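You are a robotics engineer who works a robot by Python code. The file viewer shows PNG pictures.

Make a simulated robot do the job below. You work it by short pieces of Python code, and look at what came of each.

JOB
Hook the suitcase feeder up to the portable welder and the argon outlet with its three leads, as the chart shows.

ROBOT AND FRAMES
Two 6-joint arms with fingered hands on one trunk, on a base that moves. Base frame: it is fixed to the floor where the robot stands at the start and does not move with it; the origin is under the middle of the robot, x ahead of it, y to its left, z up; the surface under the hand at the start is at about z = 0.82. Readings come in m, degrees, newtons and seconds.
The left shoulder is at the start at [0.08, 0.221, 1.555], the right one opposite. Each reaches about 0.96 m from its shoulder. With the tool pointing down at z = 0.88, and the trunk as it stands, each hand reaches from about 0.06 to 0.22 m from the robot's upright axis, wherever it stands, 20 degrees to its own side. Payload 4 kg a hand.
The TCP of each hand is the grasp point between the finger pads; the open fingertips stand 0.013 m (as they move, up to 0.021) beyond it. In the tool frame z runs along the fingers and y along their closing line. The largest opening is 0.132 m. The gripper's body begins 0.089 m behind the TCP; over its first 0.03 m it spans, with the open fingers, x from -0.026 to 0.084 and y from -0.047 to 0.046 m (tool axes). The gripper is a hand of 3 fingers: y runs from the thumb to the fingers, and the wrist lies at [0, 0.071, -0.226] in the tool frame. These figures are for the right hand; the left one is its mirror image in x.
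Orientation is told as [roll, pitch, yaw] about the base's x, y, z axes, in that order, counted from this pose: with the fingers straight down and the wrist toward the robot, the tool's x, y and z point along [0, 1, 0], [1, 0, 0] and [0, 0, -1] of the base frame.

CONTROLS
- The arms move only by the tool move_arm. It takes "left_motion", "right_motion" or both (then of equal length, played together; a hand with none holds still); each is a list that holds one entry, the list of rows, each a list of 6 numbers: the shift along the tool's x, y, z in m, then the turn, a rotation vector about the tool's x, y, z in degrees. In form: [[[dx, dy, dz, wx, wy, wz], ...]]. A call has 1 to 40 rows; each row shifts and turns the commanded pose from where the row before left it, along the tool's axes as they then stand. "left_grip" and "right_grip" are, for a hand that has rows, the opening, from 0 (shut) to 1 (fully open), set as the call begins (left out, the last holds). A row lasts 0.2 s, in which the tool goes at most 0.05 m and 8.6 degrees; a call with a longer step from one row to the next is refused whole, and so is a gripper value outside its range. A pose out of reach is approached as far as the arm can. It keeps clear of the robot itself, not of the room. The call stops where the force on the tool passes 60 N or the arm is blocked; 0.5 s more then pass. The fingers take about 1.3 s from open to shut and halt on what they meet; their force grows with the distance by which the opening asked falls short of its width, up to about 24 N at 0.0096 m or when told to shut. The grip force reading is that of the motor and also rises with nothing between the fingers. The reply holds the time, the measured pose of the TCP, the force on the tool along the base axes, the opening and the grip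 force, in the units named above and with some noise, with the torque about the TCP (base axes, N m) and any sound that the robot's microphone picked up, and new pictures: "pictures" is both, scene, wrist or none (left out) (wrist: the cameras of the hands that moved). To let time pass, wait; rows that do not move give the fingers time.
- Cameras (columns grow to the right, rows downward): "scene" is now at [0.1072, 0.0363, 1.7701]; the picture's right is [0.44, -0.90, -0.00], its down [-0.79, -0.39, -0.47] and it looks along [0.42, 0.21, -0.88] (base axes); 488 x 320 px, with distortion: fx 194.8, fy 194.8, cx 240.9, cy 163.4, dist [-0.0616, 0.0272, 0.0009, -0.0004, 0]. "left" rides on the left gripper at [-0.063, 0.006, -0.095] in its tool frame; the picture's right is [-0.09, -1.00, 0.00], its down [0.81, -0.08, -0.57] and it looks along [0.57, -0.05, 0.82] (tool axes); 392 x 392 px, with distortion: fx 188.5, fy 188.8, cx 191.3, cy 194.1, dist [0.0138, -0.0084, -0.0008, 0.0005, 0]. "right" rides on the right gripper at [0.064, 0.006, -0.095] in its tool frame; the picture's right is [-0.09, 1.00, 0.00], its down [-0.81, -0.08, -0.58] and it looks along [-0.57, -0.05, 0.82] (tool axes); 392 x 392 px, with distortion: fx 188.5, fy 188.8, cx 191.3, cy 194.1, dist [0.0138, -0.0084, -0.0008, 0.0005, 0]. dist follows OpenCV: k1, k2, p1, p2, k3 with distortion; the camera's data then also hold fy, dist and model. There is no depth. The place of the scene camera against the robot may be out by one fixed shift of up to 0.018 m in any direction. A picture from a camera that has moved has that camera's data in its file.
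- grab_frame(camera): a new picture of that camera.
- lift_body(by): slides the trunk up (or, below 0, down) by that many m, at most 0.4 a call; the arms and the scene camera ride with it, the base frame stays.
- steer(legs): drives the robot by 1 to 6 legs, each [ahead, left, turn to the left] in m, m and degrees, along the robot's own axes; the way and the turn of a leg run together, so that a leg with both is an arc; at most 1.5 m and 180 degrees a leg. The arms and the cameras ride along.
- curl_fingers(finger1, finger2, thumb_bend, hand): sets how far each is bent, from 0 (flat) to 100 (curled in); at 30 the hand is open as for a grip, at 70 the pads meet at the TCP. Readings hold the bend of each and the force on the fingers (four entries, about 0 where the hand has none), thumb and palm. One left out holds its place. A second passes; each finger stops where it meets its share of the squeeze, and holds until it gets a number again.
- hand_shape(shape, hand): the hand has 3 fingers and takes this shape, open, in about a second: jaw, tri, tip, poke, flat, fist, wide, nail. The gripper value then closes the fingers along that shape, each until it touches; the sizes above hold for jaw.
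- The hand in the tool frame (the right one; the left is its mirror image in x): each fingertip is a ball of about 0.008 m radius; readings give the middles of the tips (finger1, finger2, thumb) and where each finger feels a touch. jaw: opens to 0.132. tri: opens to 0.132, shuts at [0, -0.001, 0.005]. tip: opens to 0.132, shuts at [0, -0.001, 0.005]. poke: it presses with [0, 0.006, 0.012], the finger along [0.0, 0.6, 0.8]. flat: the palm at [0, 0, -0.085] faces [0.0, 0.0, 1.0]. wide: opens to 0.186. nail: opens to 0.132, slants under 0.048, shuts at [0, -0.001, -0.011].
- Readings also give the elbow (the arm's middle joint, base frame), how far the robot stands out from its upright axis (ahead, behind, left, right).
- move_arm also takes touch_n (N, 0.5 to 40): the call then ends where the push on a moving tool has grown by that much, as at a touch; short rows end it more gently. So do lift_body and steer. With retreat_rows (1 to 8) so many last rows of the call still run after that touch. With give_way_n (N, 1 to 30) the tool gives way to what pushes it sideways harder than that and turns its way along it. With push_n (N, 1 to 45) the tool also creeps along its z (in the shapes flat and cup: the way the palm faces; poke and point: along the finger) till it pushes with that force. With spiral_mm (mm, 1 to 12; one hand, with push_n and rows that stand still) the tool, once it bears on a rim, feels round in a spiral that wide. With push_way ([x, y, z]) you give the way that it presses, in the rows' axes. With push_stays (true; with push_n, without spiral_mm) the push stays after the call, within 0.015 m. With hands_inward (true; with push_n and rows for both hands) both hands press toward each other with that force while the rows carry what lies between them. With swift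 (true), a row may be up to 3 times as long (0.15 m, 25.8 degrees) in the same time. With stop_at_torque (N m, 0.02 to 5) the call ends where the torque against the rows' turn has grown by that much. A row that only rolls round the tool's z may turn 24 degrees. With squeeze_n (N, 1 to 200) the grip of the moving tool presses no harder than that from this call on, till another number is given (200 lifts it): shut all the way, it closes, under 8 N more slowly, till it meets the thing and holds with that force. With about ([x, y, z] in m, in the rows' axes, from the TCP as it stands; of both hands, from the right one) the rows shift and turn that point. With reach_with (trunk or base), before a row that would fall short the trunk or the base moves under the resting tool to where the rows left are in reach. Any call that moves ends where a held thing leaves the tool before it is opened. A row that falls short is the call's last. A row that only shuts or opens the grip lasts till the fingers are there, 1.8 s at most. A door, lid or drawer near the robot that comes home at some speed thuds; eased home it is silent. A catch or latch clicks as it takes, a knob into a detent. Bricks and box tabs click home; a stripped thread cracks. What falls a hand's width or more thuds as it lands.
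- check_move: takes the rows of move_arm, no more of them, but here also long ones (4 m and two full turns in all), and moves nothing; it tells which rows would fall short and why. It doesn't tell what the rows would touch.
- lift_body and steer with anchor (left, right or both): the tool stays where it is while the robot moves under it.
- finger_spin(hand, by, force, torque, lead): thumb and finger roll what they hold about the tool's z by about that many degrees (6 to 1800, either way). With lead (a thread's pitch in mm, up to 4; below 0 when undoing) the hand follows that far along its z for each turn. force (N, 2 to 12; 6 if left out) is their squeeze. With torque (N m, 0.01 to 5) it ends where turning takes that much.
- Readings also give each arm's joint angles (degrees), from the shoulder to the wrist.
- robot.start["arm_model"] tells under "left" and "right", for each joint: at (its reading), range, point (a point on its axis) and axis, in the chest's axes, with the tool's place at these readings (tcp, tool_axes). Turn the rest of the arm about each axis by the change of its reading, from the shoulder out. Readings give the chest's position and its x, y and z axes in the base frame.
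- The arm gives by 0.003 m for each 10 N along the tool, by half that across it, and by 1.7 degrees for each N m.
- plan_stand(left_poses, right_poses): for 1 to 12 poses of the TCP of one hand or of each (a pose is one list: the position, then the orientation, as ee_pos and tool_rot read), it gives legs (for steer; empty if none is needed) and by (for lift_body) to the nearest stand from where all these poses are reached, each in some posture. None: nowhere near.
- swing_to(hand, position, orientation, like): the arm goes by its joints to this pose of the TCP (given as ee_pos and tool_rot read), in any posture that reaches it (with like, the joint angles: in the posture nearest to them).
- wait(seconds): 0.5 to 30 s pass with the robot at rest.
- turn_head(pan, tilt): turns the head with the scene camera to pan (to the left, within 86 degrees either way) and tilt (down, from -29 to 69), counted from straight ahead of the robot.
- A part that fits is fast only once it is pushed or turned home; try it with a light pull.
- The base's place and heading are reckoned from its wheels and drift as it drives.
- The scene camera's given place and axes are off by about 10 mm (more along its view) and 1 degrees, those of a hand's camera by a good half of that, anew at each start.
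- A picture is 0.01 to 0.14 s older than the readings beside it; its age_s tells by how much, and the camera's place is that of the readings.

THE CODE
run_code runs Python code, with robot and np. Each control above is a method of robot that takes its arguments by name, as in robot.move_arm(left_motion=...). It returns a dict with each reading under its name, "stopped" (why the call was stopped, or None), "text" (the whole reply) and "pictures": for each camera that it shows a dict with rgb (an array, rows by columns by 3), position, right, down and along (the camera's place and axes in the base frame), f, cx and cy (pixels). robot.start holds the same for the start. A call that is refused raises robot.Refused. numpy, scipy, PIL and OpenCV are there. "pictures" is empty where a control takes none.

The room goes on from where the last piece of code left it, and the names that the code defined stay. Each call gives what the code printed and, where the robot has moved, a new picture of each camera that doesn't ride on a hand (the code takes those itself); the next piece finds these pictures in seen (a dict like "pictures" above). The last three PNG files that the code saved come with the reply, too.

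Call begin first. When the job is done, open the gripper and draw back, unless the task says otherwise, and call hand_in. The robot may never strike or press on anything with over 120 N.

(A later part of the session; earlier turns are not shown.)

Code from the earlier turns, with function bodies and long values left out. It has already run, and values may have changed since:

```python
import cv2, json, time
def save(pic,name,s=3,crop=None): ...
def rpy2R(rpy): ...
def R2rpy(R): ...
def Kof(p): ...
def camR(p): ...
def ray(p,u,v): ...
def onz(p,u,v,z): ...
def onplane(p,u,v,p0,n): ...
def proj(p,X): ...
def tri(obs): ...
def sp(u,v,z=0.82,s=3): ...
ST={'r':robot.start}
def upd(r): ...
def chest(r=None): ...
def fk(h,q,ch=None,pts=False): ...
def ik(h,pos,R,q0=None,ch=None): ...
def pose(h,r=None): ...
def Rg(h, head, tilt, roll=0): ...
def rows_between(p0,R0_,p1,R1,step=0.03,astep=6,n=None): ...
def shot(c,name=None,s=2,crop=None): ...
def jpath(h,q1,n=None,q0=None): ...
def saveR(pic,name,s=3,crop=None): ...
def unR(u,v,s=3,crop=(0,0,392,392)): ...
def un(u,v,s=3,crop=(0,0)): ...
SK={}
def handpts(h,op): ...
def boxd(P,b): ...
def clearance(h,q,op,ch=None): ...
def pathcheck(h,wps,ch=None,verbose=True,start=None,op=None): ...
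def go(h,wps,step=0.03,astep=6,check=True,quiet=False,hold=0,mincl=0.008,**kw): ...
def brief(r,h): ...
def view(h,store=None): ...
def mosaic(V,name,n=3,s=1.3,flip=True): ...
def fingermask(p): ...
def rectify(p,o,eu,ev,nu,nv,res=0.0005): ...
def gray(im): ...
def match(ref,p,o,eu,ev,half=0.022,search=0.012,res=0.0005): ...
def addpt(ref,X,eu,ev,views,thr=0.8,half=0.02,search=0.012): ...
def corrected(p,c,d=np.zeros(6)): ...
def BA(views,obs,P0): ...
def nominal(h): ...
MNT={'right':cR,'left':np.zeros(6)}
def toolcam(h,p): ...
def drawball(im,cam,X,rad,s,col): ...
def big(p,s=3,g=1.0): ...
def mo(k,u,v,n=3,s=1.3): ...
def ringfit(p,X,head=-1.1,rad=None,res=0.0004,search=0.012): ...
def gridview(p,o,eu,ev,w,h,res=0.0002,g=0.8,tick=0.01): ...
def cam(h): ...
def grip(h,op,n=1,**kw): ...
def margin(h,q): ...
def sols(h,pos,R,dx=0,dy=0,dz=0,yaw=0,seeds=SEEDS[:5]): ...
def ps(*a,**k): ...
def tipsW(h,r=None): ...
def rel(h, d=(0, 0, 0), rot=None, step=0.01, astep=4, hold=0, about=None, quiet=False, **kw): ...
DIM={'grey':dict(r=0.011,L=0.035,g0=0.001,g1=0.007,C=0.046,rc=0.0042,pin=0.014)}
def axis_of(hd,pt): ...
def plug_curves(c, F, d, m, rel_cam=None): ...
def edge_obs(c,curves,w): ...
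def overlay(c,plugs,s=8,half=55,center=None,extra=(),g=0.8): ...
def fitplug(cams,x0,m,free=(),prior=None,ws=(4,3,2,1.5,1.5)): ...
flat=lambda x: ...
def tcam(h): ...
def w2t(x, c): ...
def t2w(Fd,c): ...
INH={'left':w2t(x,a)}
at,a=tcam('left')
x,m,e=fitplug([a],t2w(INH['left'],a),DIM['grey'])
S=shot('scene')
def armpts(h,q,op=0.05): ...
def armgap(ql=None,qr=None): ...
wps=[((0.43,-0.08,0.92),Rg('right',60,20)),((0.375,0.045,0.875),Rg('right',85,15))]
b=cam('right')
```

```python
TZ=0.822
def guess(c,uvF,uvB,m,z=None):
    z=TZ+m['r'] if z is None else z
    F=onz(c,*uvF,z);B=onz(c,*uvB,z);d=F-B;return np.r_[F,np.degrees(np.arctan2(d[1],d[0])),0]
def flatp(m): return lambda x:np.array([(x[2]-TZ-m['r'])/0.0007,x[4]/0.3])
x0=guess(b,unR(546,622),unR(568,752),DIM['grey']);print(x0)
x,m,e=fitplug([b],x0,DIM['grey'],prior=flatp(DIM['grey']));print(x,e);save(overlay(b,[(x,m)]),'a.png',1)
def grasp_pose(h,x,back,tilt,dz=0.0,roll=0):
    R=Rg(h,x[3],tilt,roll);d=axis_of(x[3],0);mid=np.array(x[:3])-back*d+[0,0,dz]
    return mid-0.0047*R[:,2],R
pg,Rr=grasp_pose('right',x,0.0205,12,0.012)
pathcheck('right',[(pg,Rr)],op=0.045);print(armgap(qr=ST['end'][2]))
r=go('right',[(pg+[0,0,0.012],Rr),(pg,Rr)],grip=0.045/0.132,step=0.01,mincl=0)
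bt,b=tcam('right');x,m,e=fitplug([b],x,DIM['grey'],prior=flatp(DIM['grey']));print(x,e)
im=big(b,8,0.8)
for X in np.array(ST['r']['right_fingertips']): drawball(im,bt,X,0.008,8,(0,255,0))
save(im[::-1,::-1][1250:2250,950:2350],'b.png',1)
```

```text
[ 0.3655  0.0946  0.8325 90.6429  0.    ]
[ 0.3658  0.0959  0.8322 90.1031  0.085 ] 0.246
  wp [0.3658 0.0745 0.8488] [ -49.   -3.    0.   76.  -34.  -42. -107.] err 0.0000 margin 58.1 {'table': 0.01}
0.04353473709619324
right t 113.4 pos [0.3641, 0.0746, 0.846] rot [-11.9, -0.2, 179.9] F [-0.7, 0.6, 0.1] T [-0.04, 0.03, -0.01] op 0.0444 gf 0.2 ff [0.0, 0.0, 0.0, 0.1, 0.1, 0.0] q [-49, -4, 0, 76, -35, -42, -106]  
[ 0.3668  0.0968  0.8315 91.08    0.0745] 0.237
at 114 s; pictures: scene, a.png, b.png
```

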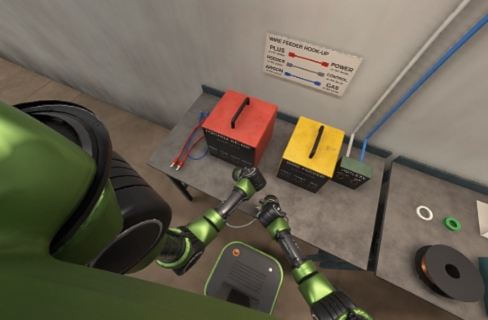

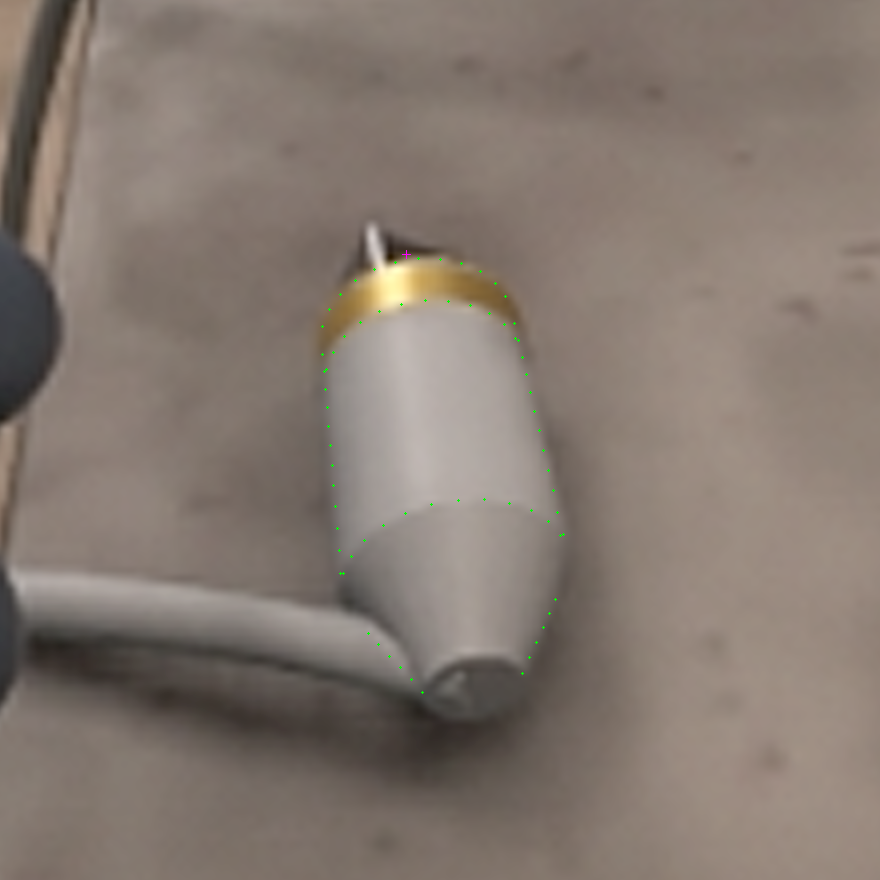

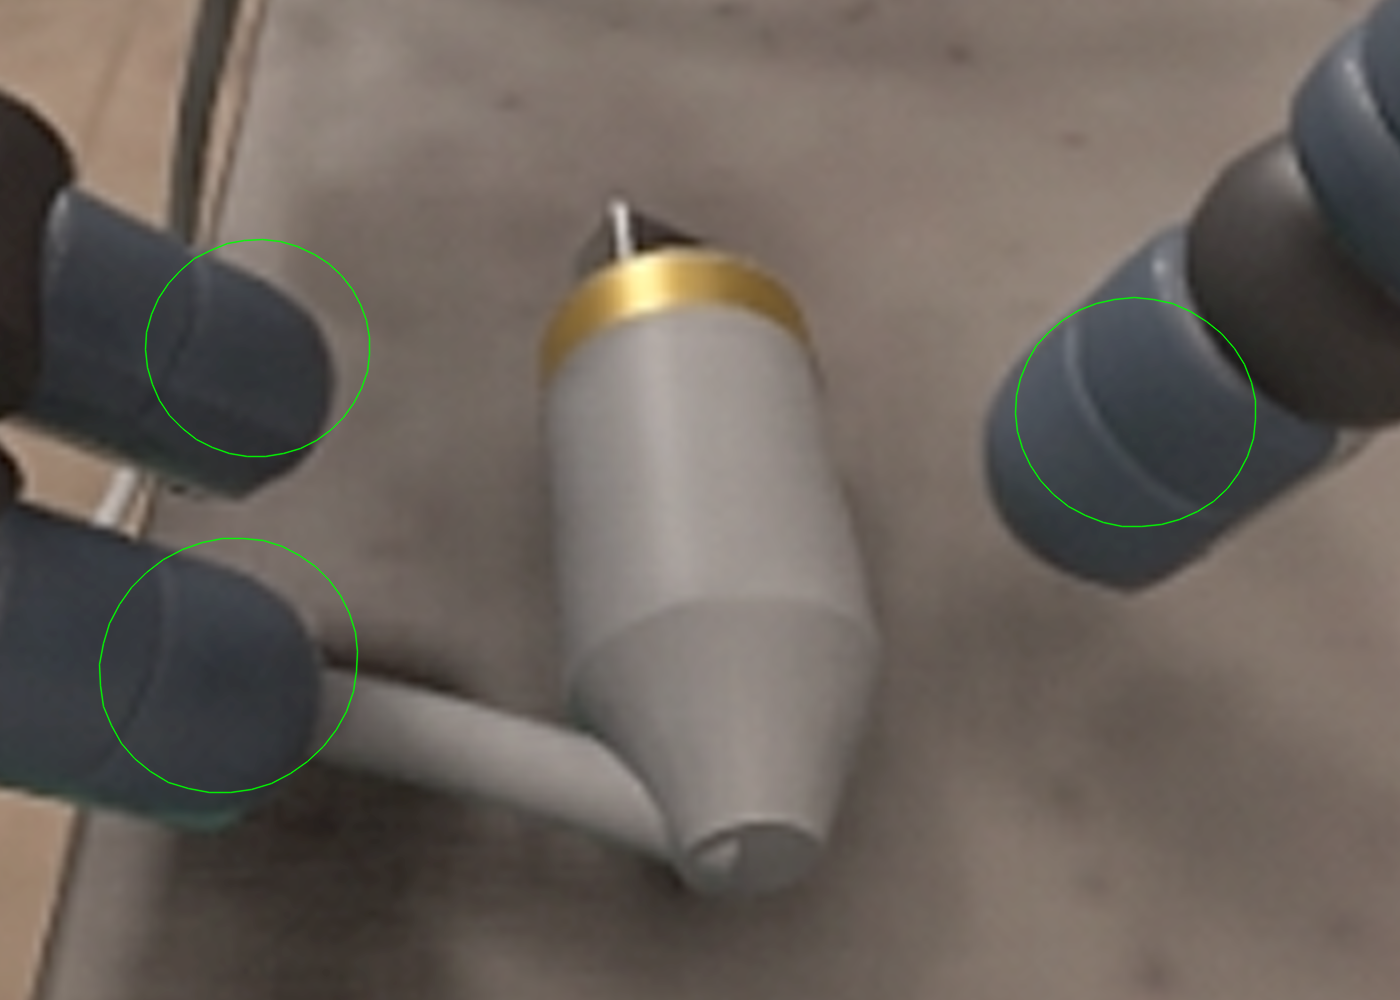

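```python
TIPOFF={'right':np.array([-0.0024,0.003,0,0,0,0]),'left':np.array([0,-0.0007,0,0,0,0])}
def toolcam(h,p):
    t,R=nominal(h);q=dict(p);q['position']=t;q['right'],q['down'],q['along']=R.T
    return corrected(q,MNT[h]+TIPOFF[h])
def plug_in_tool(h,Fd):
    c=toolcam(h,{});R=camR(c);return c['position']+R@Fd[0],R@Fd[1]
def tips_rel(h,Fd):
    # fingertip middles in plug terms: (behind face, left, up)
    F,d=plug_in_tool(h,Fd);p,R=pose(h);up=R.T@[0,0,1.];l=np.cross(up,d);l/=np.linalg.norm(l);u=np.cross(d,l)
    T=np.array(ST['r'][h+'_fingertips'])-F
    return (np.c_[-T@d,T@l,T@u]*1000).round(1)
print(tips_rel('right',w2t(x,b)));print('left',tips_rel('left',INH['left']))
r=rel('right',(0.001,0.004,0),quiet=True)
r=rel('right',(0,0,-0.014),step=0.002,touch_n=2);print(tipsW('right'))
b=cam('right');x,m,e=fitplug([b],x,DIM['grey'],prior=flatp(DIM['grey']));print(x,e);print(tips_rel('right',w2t(x,b)))
saveR(b,'a.png',3)
```

```text
[[ 34.2  34.9   4.2]
 [ 10.2  34.    9.4]
 [ 24.2 -27.5   8.7]]
left [[ 35.3 -15.5  -1.6]
 [ 11.3 -15.2   3.7]
 [ 19.4  16.7   3.3]]
right t 116.5 pos [0.3638, 0.0775, 0.8428] rot [-11.9, -0.3, 180.0] F [0.0, -1.2, 2.4] T [0.0, 0.03, 0.01] op 0.0443 gf 0.0 ff [0.1, 0.0, 0.1, 0.1, 0.0, 0.0] q [-50, -3, 0, 74, -36, -42, -105] STOP stopped in row 6 (right hand): the force on the tool changed by as much as was asked; the commanded pose now lies on the row's line, as far along as the tool got
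   >> stopped in row 6 (right hand): the force on the tool changed by as much as was asked; the commanded pose now lies on the row's line, as far along as the tool got
[[0.3335 0.0666 0.8349]
 [0.3339 0.0906 0.8402]
 [0.3957 0.0779 0.8393]]
[ 0.3634  0.0949  0.8322 94.6551 -0.1114] 0.189
[[ 27.5  34.1  -0.9]
 [  3.6  30.    3.8]
 [ 21.4 -30.5   2.9]]
at 118 s; pictures: scene, a.png
```

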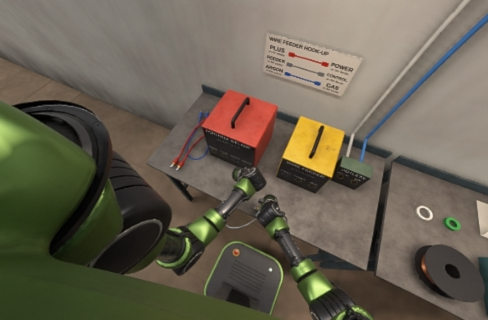

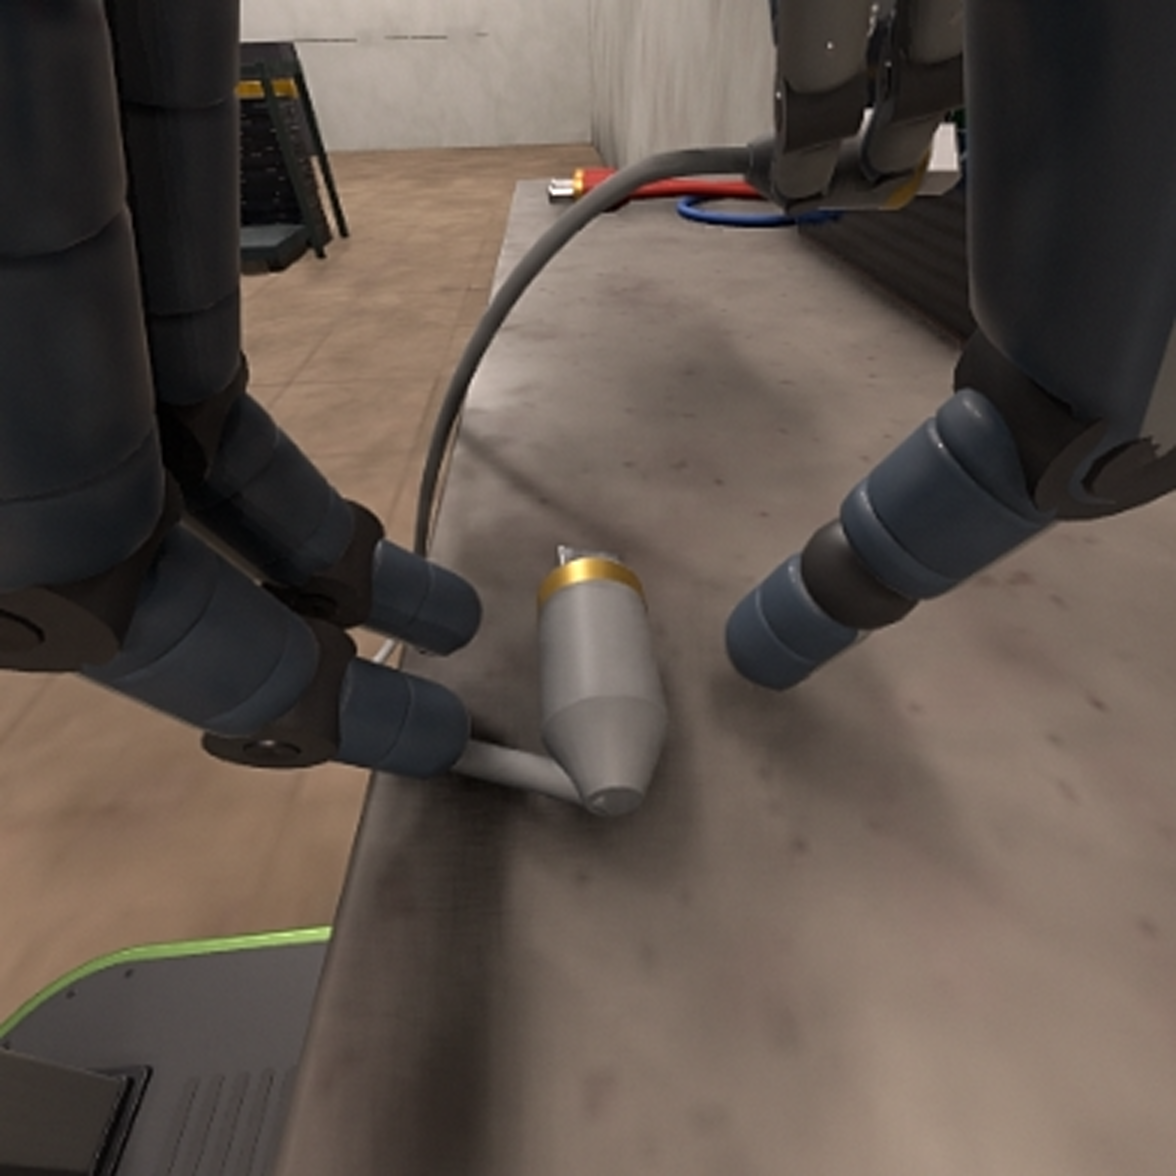

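```python
def frame_of(d,roll,up=np.array([0,0,1.])):
    l=np.cross(up,d);l/=np.linalg.norm(l);u=np.cross(d,l);t=np.radians(roll)
    return np.array([d,l*np.cos(t)+u*np.sin(t),-l*np.sin(t)+u*np.cos(t)]).T
HELD={}
def set_held(h,x,c,roll=0):
    # plug frame in the (world-calibrated) camera frame and in the tool frame
    Pw=frame_of(axis_of(*x[3:5]),roll);R=camR(c)
    HELD[h]=dict(Fc=(x[:3]-c['position'])@R,Pc=R.T@Pw)
def held_world(h,c):
    R=camR(c);return c['position']+R@HELD[h]['Fc'],R@HELD[h]['Pc']
def x_of(F,P): d=P[:,0];return np.r_[F,np.degrees(np.arctan2(d[1],d[0])),np.degrees(np.arcsin(d[2]))]
def roll_of(P): Q=frame_of(P[:,0],0);return np.degrees(np.arctan2(P[:,1]@Q[:,2],P[:,1]@Q[:,1]))
def tcp_for(h,c,F1,P1):
    F,P=held_world(h,c);Q=P1@P.T;p,R=pose(h)
    return np.array(F1)+Q@(p-F),Q@R
a=cam('left');x=t2w(INH['left'],a);print(x)
x[4]=-0.7;set_held('left',x,a,roll=45)
HD=-1.0;N=axis_of(HD,0)
tgt=tcp_for('left',a,SK['FEEDER']-0.04*N,frame_of(N,0));print(tgt[0],R2rpy(tgt[1]))
pathcheck('left',[tgt]);print(armgap(ql=ST['end'][2]))
r=go('left',[tgt],step=0.01,astep=3)
a=cam('left');b=cam('right');saveR(a,'a.png',3);saveR(b,'b.png',3)
F,P=held_world('left',a);print(x_of(F,P),roll_of(P));print(ringfit(a,SK['FEEDER'],rad=0.0155))
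```

```text
[ 0.4634  0.1995  0.8928 -1.0227 -1.3029]
[0.4703 0.2407 0.8968] [  19.7887  -44.3534 -101.2014]
  wp [0.4703 0.2407 0.8968] [  21.   -0.    0.   78.   11.  -66. -113.] err 0.0000 margin 41.1 {'welder': 0.036, 'table': 0.049}
0.12908263696528705
left t 122.4 pos [0.4712, 0.2375, 0.8969] rot [19.7, -44.3, -101.1] F [0.5, -0.5, -1.1] T [0.0, -0.02, -0.02] op 0.0174 gf 23.7 ff [11.1, 9.9, 0.0, 0.0, 21.2, 0.1] q [21, -1, 0, 79, 11, -66, -112]  
[ 0.4939  0.2337  0.8923 -1.1373 -0.0269] 0.09282585380830781
(0.5018373131752014, array([0.5338, 0.2338, 0.8946]), 0.0155)
at 123 s; pictures: scene, a.png, b.png
```

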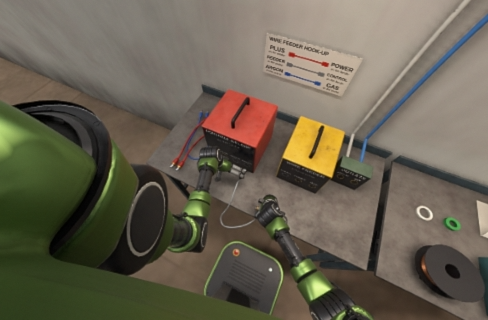

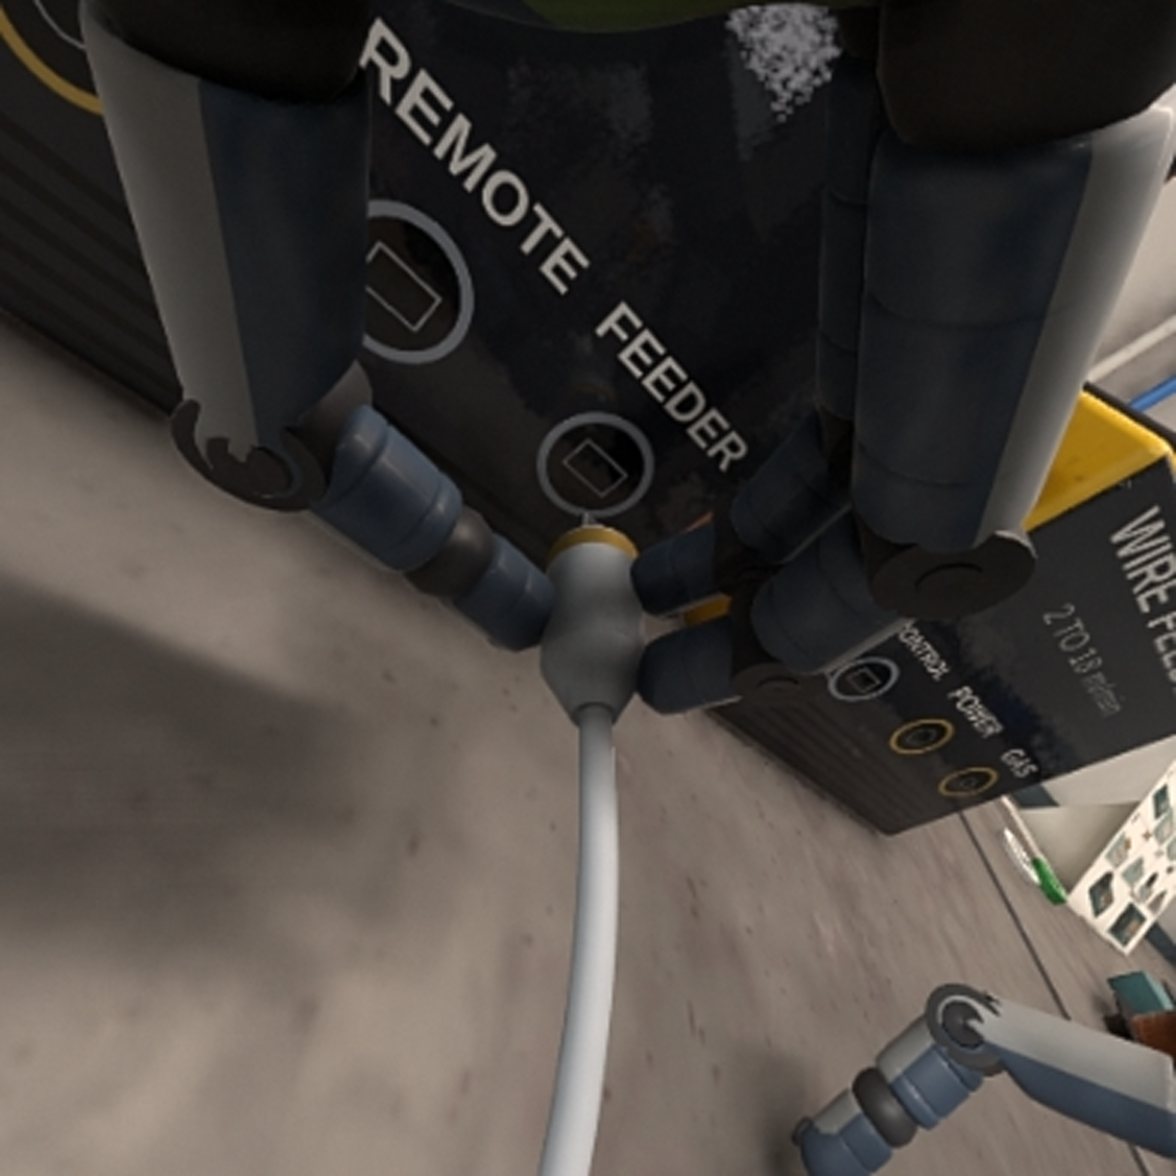

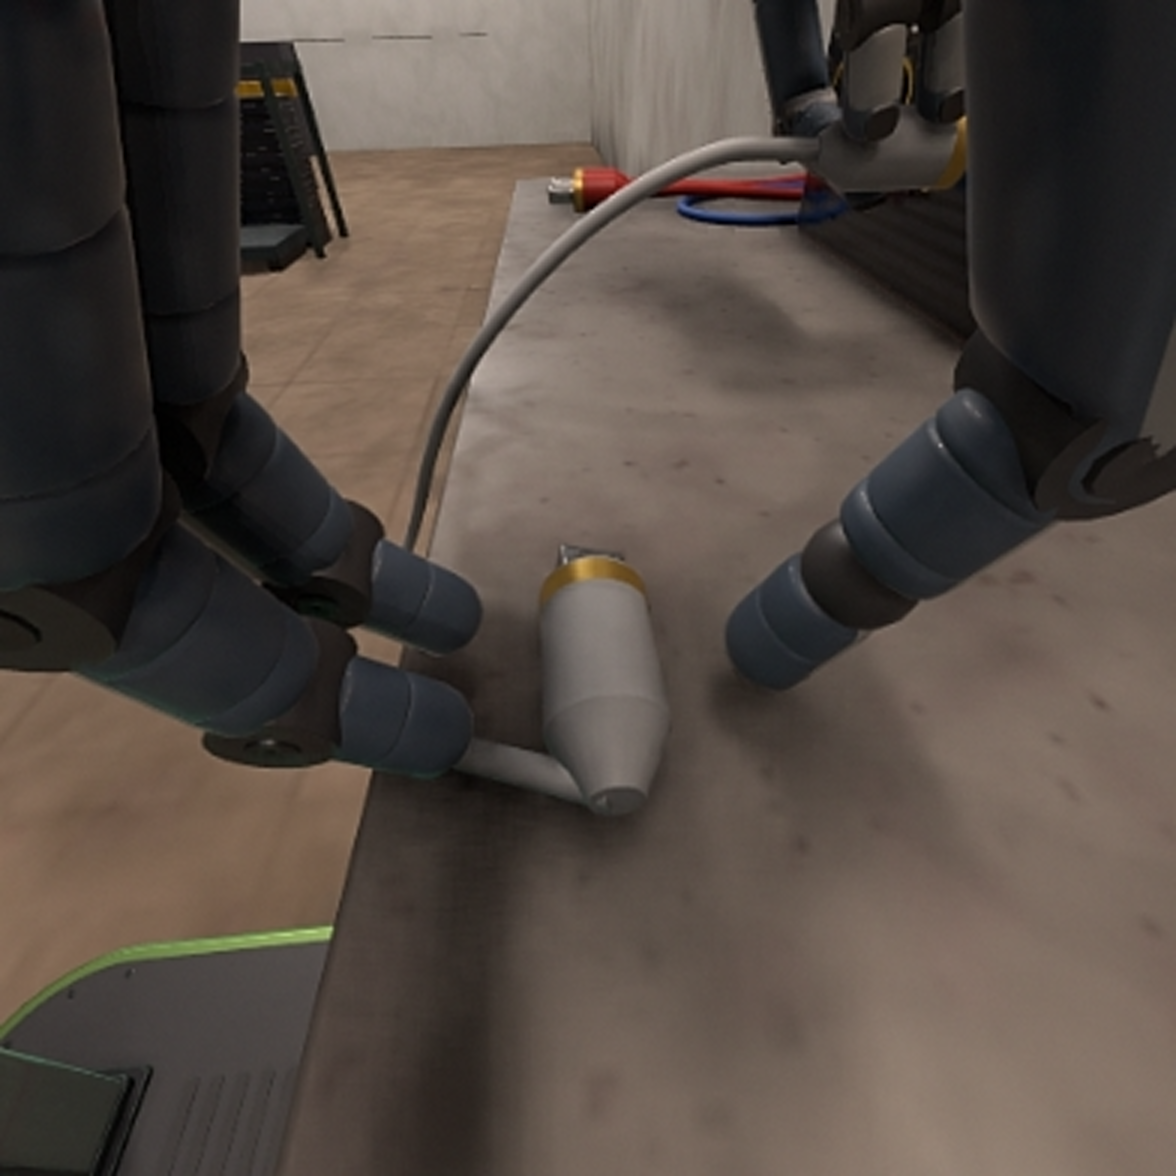

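```python
def blade_pts(F,P,w=0.013,t=0.007,L=0.014,ch=0.0018):
    segs=[]
    cs=[(1,1),(1,-1),(-1,-1),(-1,1)]
    for i,(sy,sz) in enumerate(cs):
        segs.append([F+P@[0,sy*w/2,sz*t/2],F+P@[L-ch,sy*w/2,sz*t/2],F+P@[L,sy*(w/2-ch),sz*(t/2-ch)]])
    segs.append([F+P@[L-ch,sy*w/2,sz*t/2] for sy,sz in cs+cs[:1]])
    return segs
def show_held(c,F,P,m,s=10,half=45,extra=(),blade=False,g=0.6):
    im=big(c,s,g);d=P[:,0]
    for cv_ in plug_curves(c,F,d,m):
        for p in (proj(c,cv_)+.5)*s-.5: cv2.circle(im,(int(round(p[0])),int(round(p[1]))),1,(0,255,0),-1)
    if blade:
        for sg in blade_pts(F,P): cv2.polylines(im,[((proj(c,sg)+.5)*s-.5).round().astype(np.int32)],False,(255,0,255),1,cv2.LINE_AA)
    else:
        t=np.linspace(0,2*np.pi,24);pts=F+m['pin']*d+m.get('rp',0.004)*(np.outer(np.cos(t),P[:,1])+np.outer(np.sin(t),P[:,2]))
        cv2.polylines(im,[((proj(c,pts)+.5)*s-.5).round().astype(np.int32)],False,(255,0,255),1,cv2.LINE_AA)
    for X in extra:
        p=(proj(c,X)[0]+.5)*s-.5;cv2.drawMarker(im,(int(p[0]),int(p[1])),(0,255,255),cv2.MARKER_TILTED_CROSS,9,1)
    u,v=proj(c,F-0.008*d)[0];u=int(np.clip(u,half,392-half));v=int(np.clip(v,half,392-half))
    return im[(v-half)*s:(v+half)*s,(u-half)*s:(u+half)*s][::-1,::-1]
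x0=x_of(F,P)
pr=lambda x0,sp=0.0015,sa=1.5:(lambda x:np.r_[(x[:3]-x0[:3])/sp,(x[3:5]-x0[3:5])/sa])
x1,m,e=fitplug([a],x0,DIM['grey'],prior=pr(x0),ws=(3,2,1.5));print(x1,e)
x2,m,e=fitplug([b],x0,DIM['grey'],prior=pr(x0),ws=(3,2,1.5));print(x2,e)
x3,m,e=fitplug([a,b],x0,DIM['grey'],prior=pr(x0),ws=(3,2,1.5));print(x3,e)
save(np.hstack([show_held(c,x3[:3],frame_of(axis_of(*x3[3:]),0),m,9,45,blade=True) for c in(a,b)]),'a.png',1)
```

```text
[ 0.4935  0.2337  0.8919 -2.4539 -0.4146] 0.155
[ 0.4942  0.2318  0.8904 -0.4815 -0.8068] 0.241
[ 0.495   0.233   0.891  -1.2126  0.447 ] 0.255
at 123 s; pictures: a.png
```

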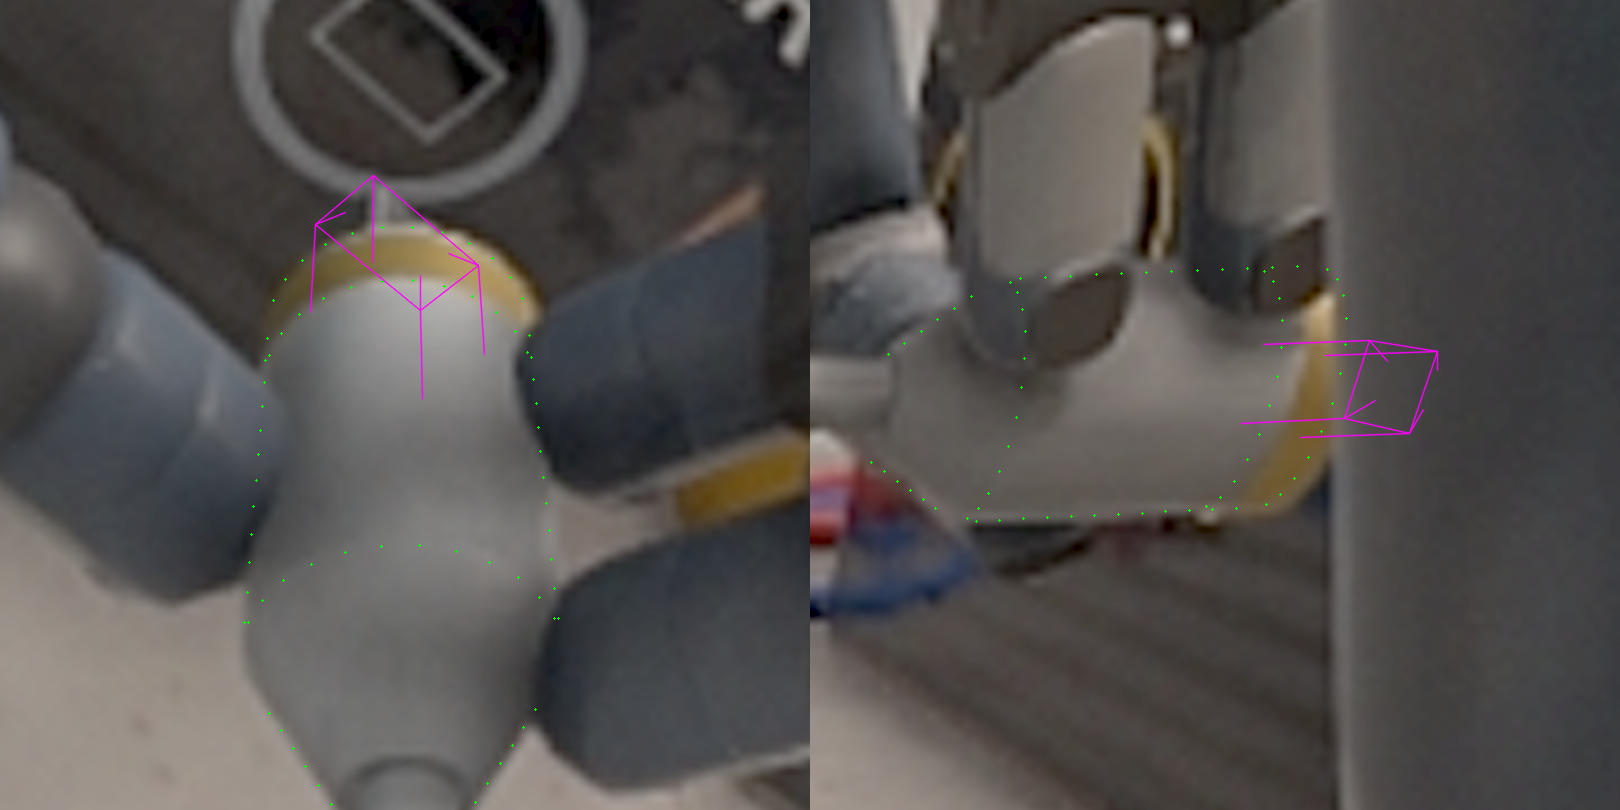

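```python
set_held('left',(x1+x3)/2,a,roll=2)
def align(h,name,gap,m,c=None,use_ring=True,roll=0,hd=None,verbose=True,**kw):
    c=c or cam(h);Nn=axis_of(HDS[name] if hd is None else hd,0)
    f=ringfit(c,SK[name],head=HDS[name],rad=0.0155,search=0.008);S=f[1] if (use_ring and f[0]>0.35) else SK[name]
    F,P=held_world(h,c)
    if verbose: print('ring',round(f[0],2),f[1],'plug',x_of(F,P),'roll %.1f'%roll_of(P))
    p1,R1=tcp_for(h,c,S-(gap+m['pin'])*Nn,frame_of(Nn,roll))
    return go(h,(p1,R1),step=0.005,astep=2,mincl=-0.01,**kw)
def offset(h,name,m,c=None):
    c=c or cam(h);Nn=axis_of(HDS[name],0);f=ringfit(c,SK[name],head=HDS[name],rad=0.0155,search=0.008)
    F,P=held_world(h,c);T=F+m['pin']*P[:,0];Q=frame_of(Nn,0)
    print('ring score %.2f'%f[0],'tip - ring (along,left,up) mm',None if f[1] is None else ((T-f[1])@Q*1000).round(1),'tip - map',((T-SK[name])@Q*1000).round(1),'axis',x_of(F,P)[3:].round(1),'roll %.1f'%roll_of(P))
    return c,f
HDS=dict(FEEDER=-1.0,PLUS=-1.0,CONTROL=-1.2,POWER=-1.2,GAS=-1.2,ARGON=-1.4)
m=DIM['grey']
r=align('left','FEEDER',0.008,m,c=a)
a,f=offset('left','FEEDER',m);F,P=held_world('left',a)
save(show_held(a,F,P,m,10,45,blade=True,extra=[f[1]]),'a.png',1)
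```

```text
ring 0.5 [0.5338 0.2338 0.8946] plug [ 0.4942  0.2334  0.8914 -1.8311  0.0144] roll 2.0
left t 124.6 pos [0.4883, 0.2405, 0.9001] rot [19.8, -46.2, -100.3] F [-0.4, -0.4, -0.2] T [0.02, -0.04, 0.03] op 0.0174 gf 24.2 ff [11.2, 10.0, 0.1, 0.1, 21.2, 0.1] q [21, 2, 0, 76, 13, -67, -112]  
ring score 0.27 tip - ring (along,left,up) mm [-8.3  0.8  0.3] tip - map [-8.3  0.8  0.3] axis [-0.8 -0.1] roll 0.1
at 125 s; pictures: scene, a.png
```

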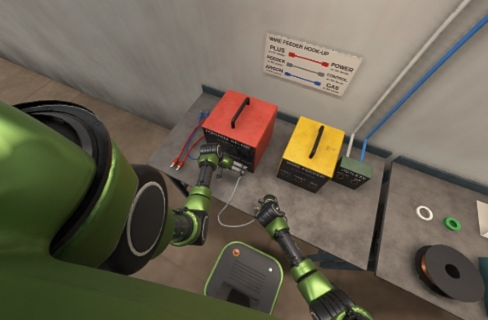

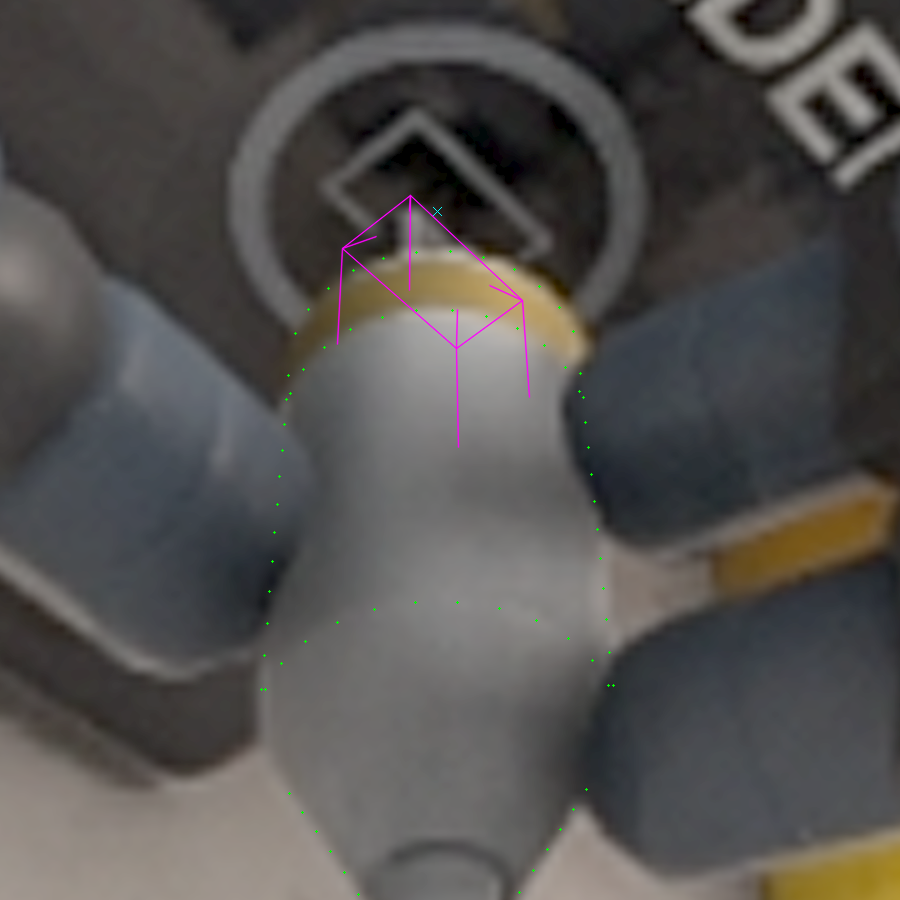

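```python
N=axis_of(HDS['FEEDER'],0)
r=rel('left',(0,-0.0006,-0.0002),quiet=True)
r=rel('left',0.024*N,step=0.0015,touch_n=5)
a,f=offset('left','FEEDER',m);F,P=held_world('left',a)
save(show_held(a,F,P,m,10,45,blade=True,extra=[SK['FEEDER']]),'a.png',1)
```

```text
left t 128.3 pos [0.4991, 0.2388, 0.9] rot [19.7, -46.1, -100.3] F [-1.9, 0.0, -0.9] T [0.01, -0.02, 0.01] op 0.0174 gf 24.1 ff [11.2, 10.1, 0.1, 0.0, 21.2, 0.1] q [20, 3, 0, 74, 12, -67, -111] STOP stopped in row 11 (left hand): the force on the tool changed by as much as was asked; the commanded pose now lies on the row's line, as far along as the tool got
   >> stopped in row 11 (left hand): the force on the tool changed by as much as was asked; the commanded pose now lies on the row's line, as far along as the tool got
ring score 0.00 tip - ring (along,left,up) mm None tip - map [ 4.   1.3 -0. ] axis [-0.8 -0.1] roll 0.1
at 129 s; pictures: scene, a.png
```

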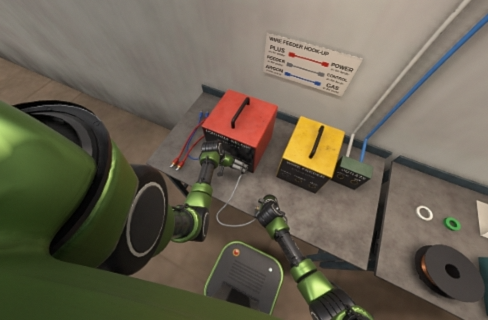

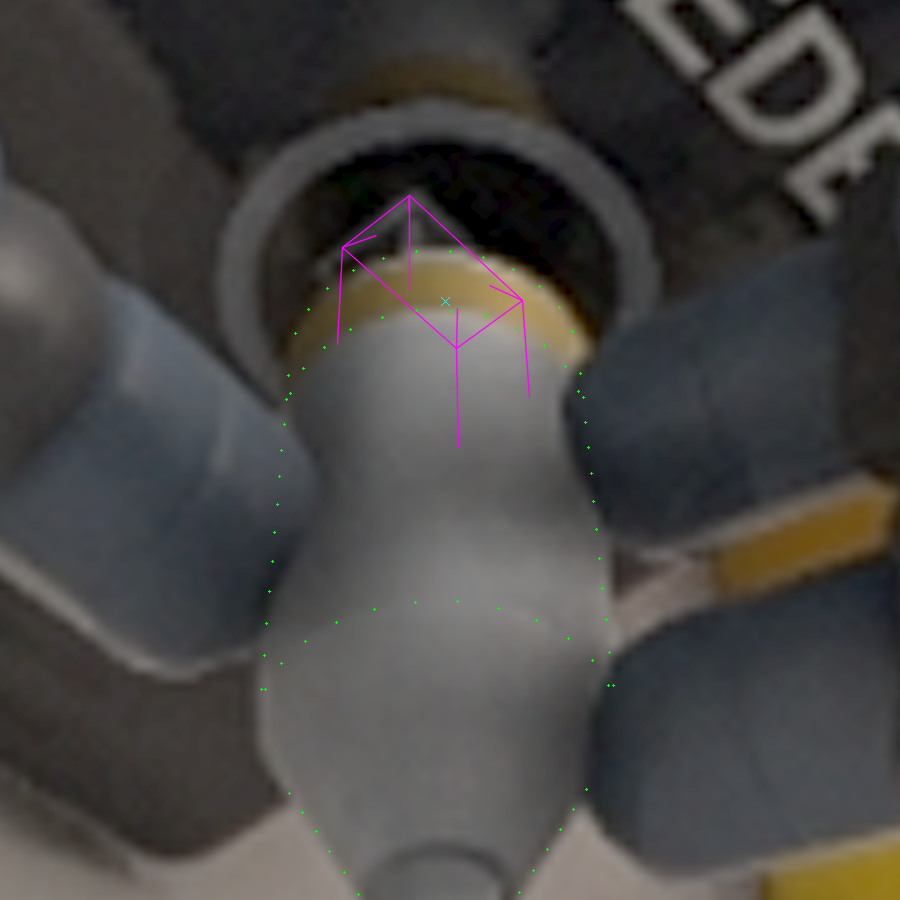

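```python
def push(h,way,f,n=10,**kw):
    p,R=pose(h)
    r=upd(robot.move_arm(**{h+'_motion':[[[0.]*6]*n]},push_n=f,push_way=[float(v) for v in R.T@way],**kw));brief(r,h)
    print('moved',((pose(h)[0]-p)*1000).round(1));return r
r=push('left',N,12,10)
a,f=offset('left','FEEDER',m);F,P=held_world('left',a)
save(show_held(a,F,P,m,10,45,blade=True,extra=[SK['FEEDER']]),'a.png',1)
```

```text
left t 130.9 pos [0.5003, 0.2391, 0.8996] rot [19.5, -46.3, -100.2] F [-12.6, 1.2, 3.2] T [0.01, -0.03, -0.03] op 0.0174 gf 23.9 ff [11.9, 12.2, 0.1, 0.0, 22.3, 0.1] q [20, 4, 0, 73, 12, -67, -111]  
moved [ 1.3  0.2 -0.5]
ring score 0.10 tip - ring (along,left,up) mm [ 2.7 -7.8  6.9] tip - map [ 2.7 -0.7 -0.7] axis [-0.9 -0.5] roll 0.0
at 131 s; pictures: scene, a.png
```

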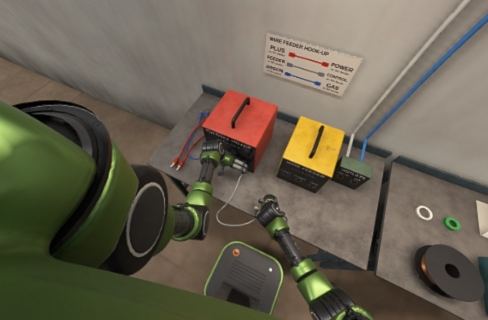

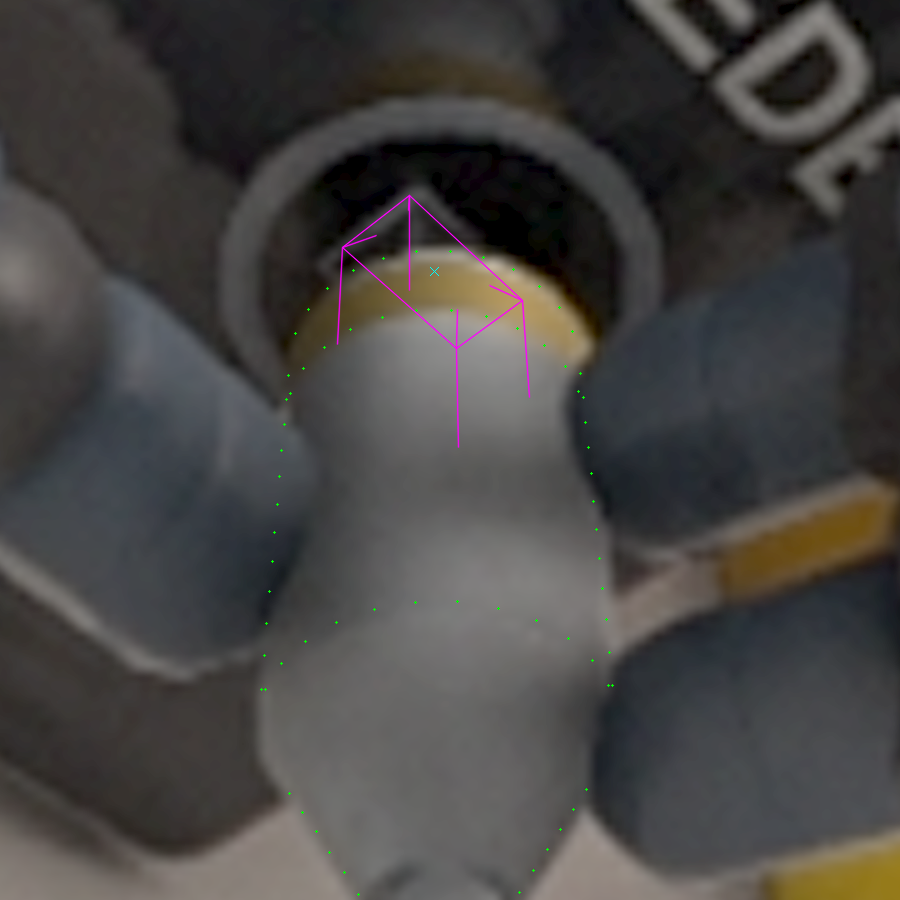

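```python
r=push('left',N,16,5,spiral_mm=3)
a,f=offset('left','FEEDER',m);F,P=held_world('left',a)
save(show_held(a,F,P,m,10,45,blade=True,extra=[SK['FEEDER']]),'a.png',1)
```

```text
left t 146.9 pos [0.5057, 0.2396, 0.9009] rot [19.0, -46.4, -99.0] F [-6.0, 1.4, 3.1] T [0.06, -0.04, -0.04] op 0.0174 gf 23.7 ff [11.8, 12.0, 0.1, 0.1, 21.8, 0.0] q [20, 4, 0, 73, 12, -67, -110] STOP stopped in row 5 (left hand): it sank and bears again, or is held from two sides; the commanded pose is now the measured one
   >> the left tool went since the first touch: [0.0053, 0.0013, 0.0012]
   >> stopped in row 5 (left hand): it sank and bears again, or is held from two sides; the commanded pose is now the measured one
moved [5.3 0.5 1.3]
ring score 0.00 tip - ring (along,left,up) mm None tip - map [7.8 1.9 0.5] axis [-0.2 -0.7] roll -0.1
at 147 s; pictures: scene, a.png
```

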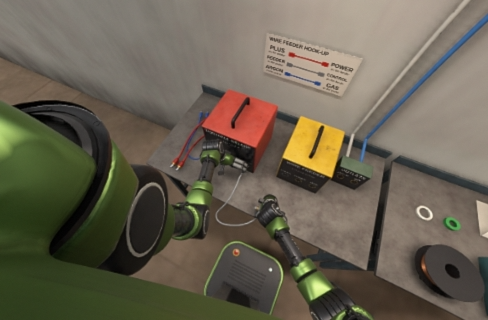

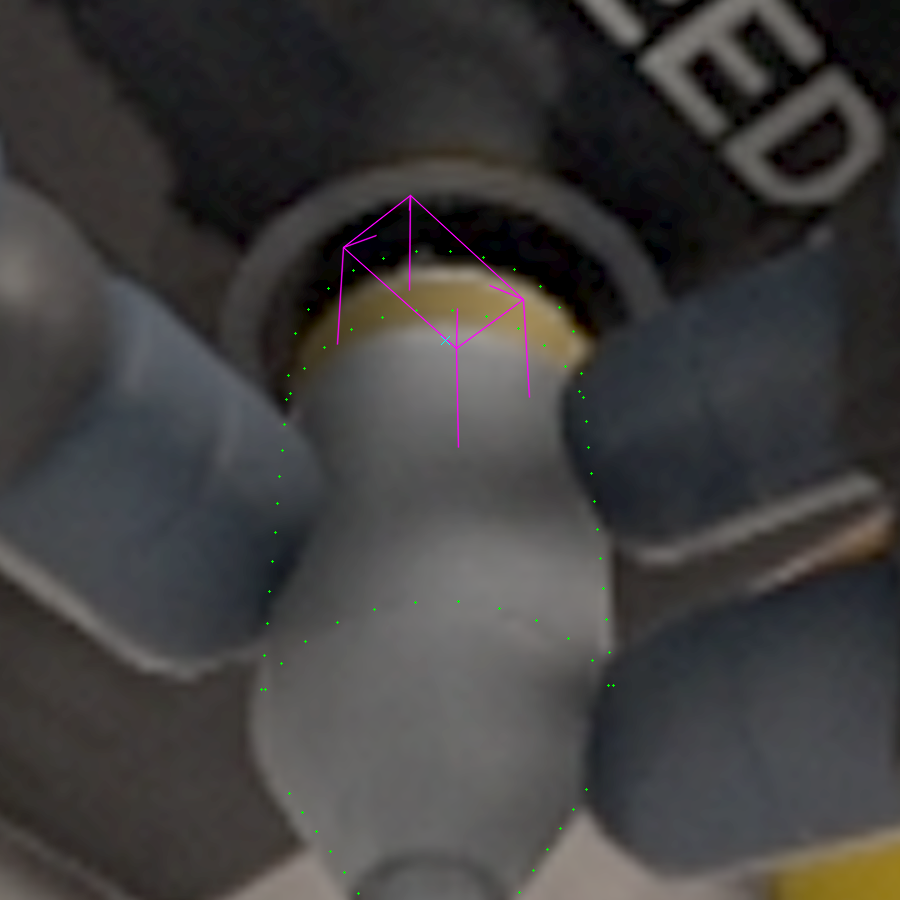

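```python
r=rel('right',(0,0,0.003),quiet=True)
r=rel('right',(0.002,0,0),grip=0.028/0.132,step=0.0005)
b=cam('right');x,m,e=fitplug([b],(0.3634,0.0949,0.8322,94.6,0),DIM['grey'],prior=flatp(DIM['grey']));print(x,e);print(tips_rel('right',w2t(x,b)))
r=rel('right',(0,0,-0.012),step=0.0015,touch_n=2);print(tipsW('right'))
b=cam('right');x,m,e=fitplug([b],x,DIM['grey'],prior=flatp(DIM['grey']));print(x,e);print(tips_rel('right',w2t(x,b)))
save(show_held(b,x[:3],frame_of(axis_of(*x[3:]),25),m,8,60,blade=True),'a.png',1)
```

```text
right t 150.3 pos [0.3662, 0.0789, 0.8443] rot [-11.9, -0.2, 179.9] F [-0.9, 0.4, -0.1] T [0.01, 0.03, 0.04] op 0.0293 gf 0.1 ff [0.1, 0.0, 0.0, 0.0, 0.0, 0.1] q [-50, -3, 0, 75, -35, -42, -106]  
[ 0.3669  0.0928  0.8332 91.7563 -0.0232] 0.161
[[ 25.7  25.7   0.4]
 [  3.1  26.1   6.6]
 [ 16.2 -19.5   4. ]]
right t 152.2 pos [0.3669, 0.0789, 0.8425] rot [-11.8, -0.2, 179.9] F [-0.2, 0.9, 0.5] T [-0.03, 0.02, 0.0] op 0.028 gf 0.1 ff [0.0, 0.0, 0.1, 0.0, 0.0, 0.0] q [-50, -3, 0, 74, -35, -42, -105] STOP stopped in row 4 (right hand): the force on the tool changed by as much as was asked; the commanded pose now lies on the row's line, as far along as the tool got
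   >> stopped in row 4 (right hand): the force on the tool changed by as much as was asked; the commanded pose now lies on the row's line, as far along as the tool got
[[0.3444 0.0678 0.8338]
 [0.3449 0.0917 0.8402]
 [0.3898 0.0792 0.8382]]
[ 0.3688  0.0927  0.8322 91.5242 -0.068 ] 0.256
[[ 27.1  25.8  -0.6]
 [  3.2  25.2   4.3]
 [ 16.9 -19.3   2.2]]
at 153 s; pictures: scene, a.png
```

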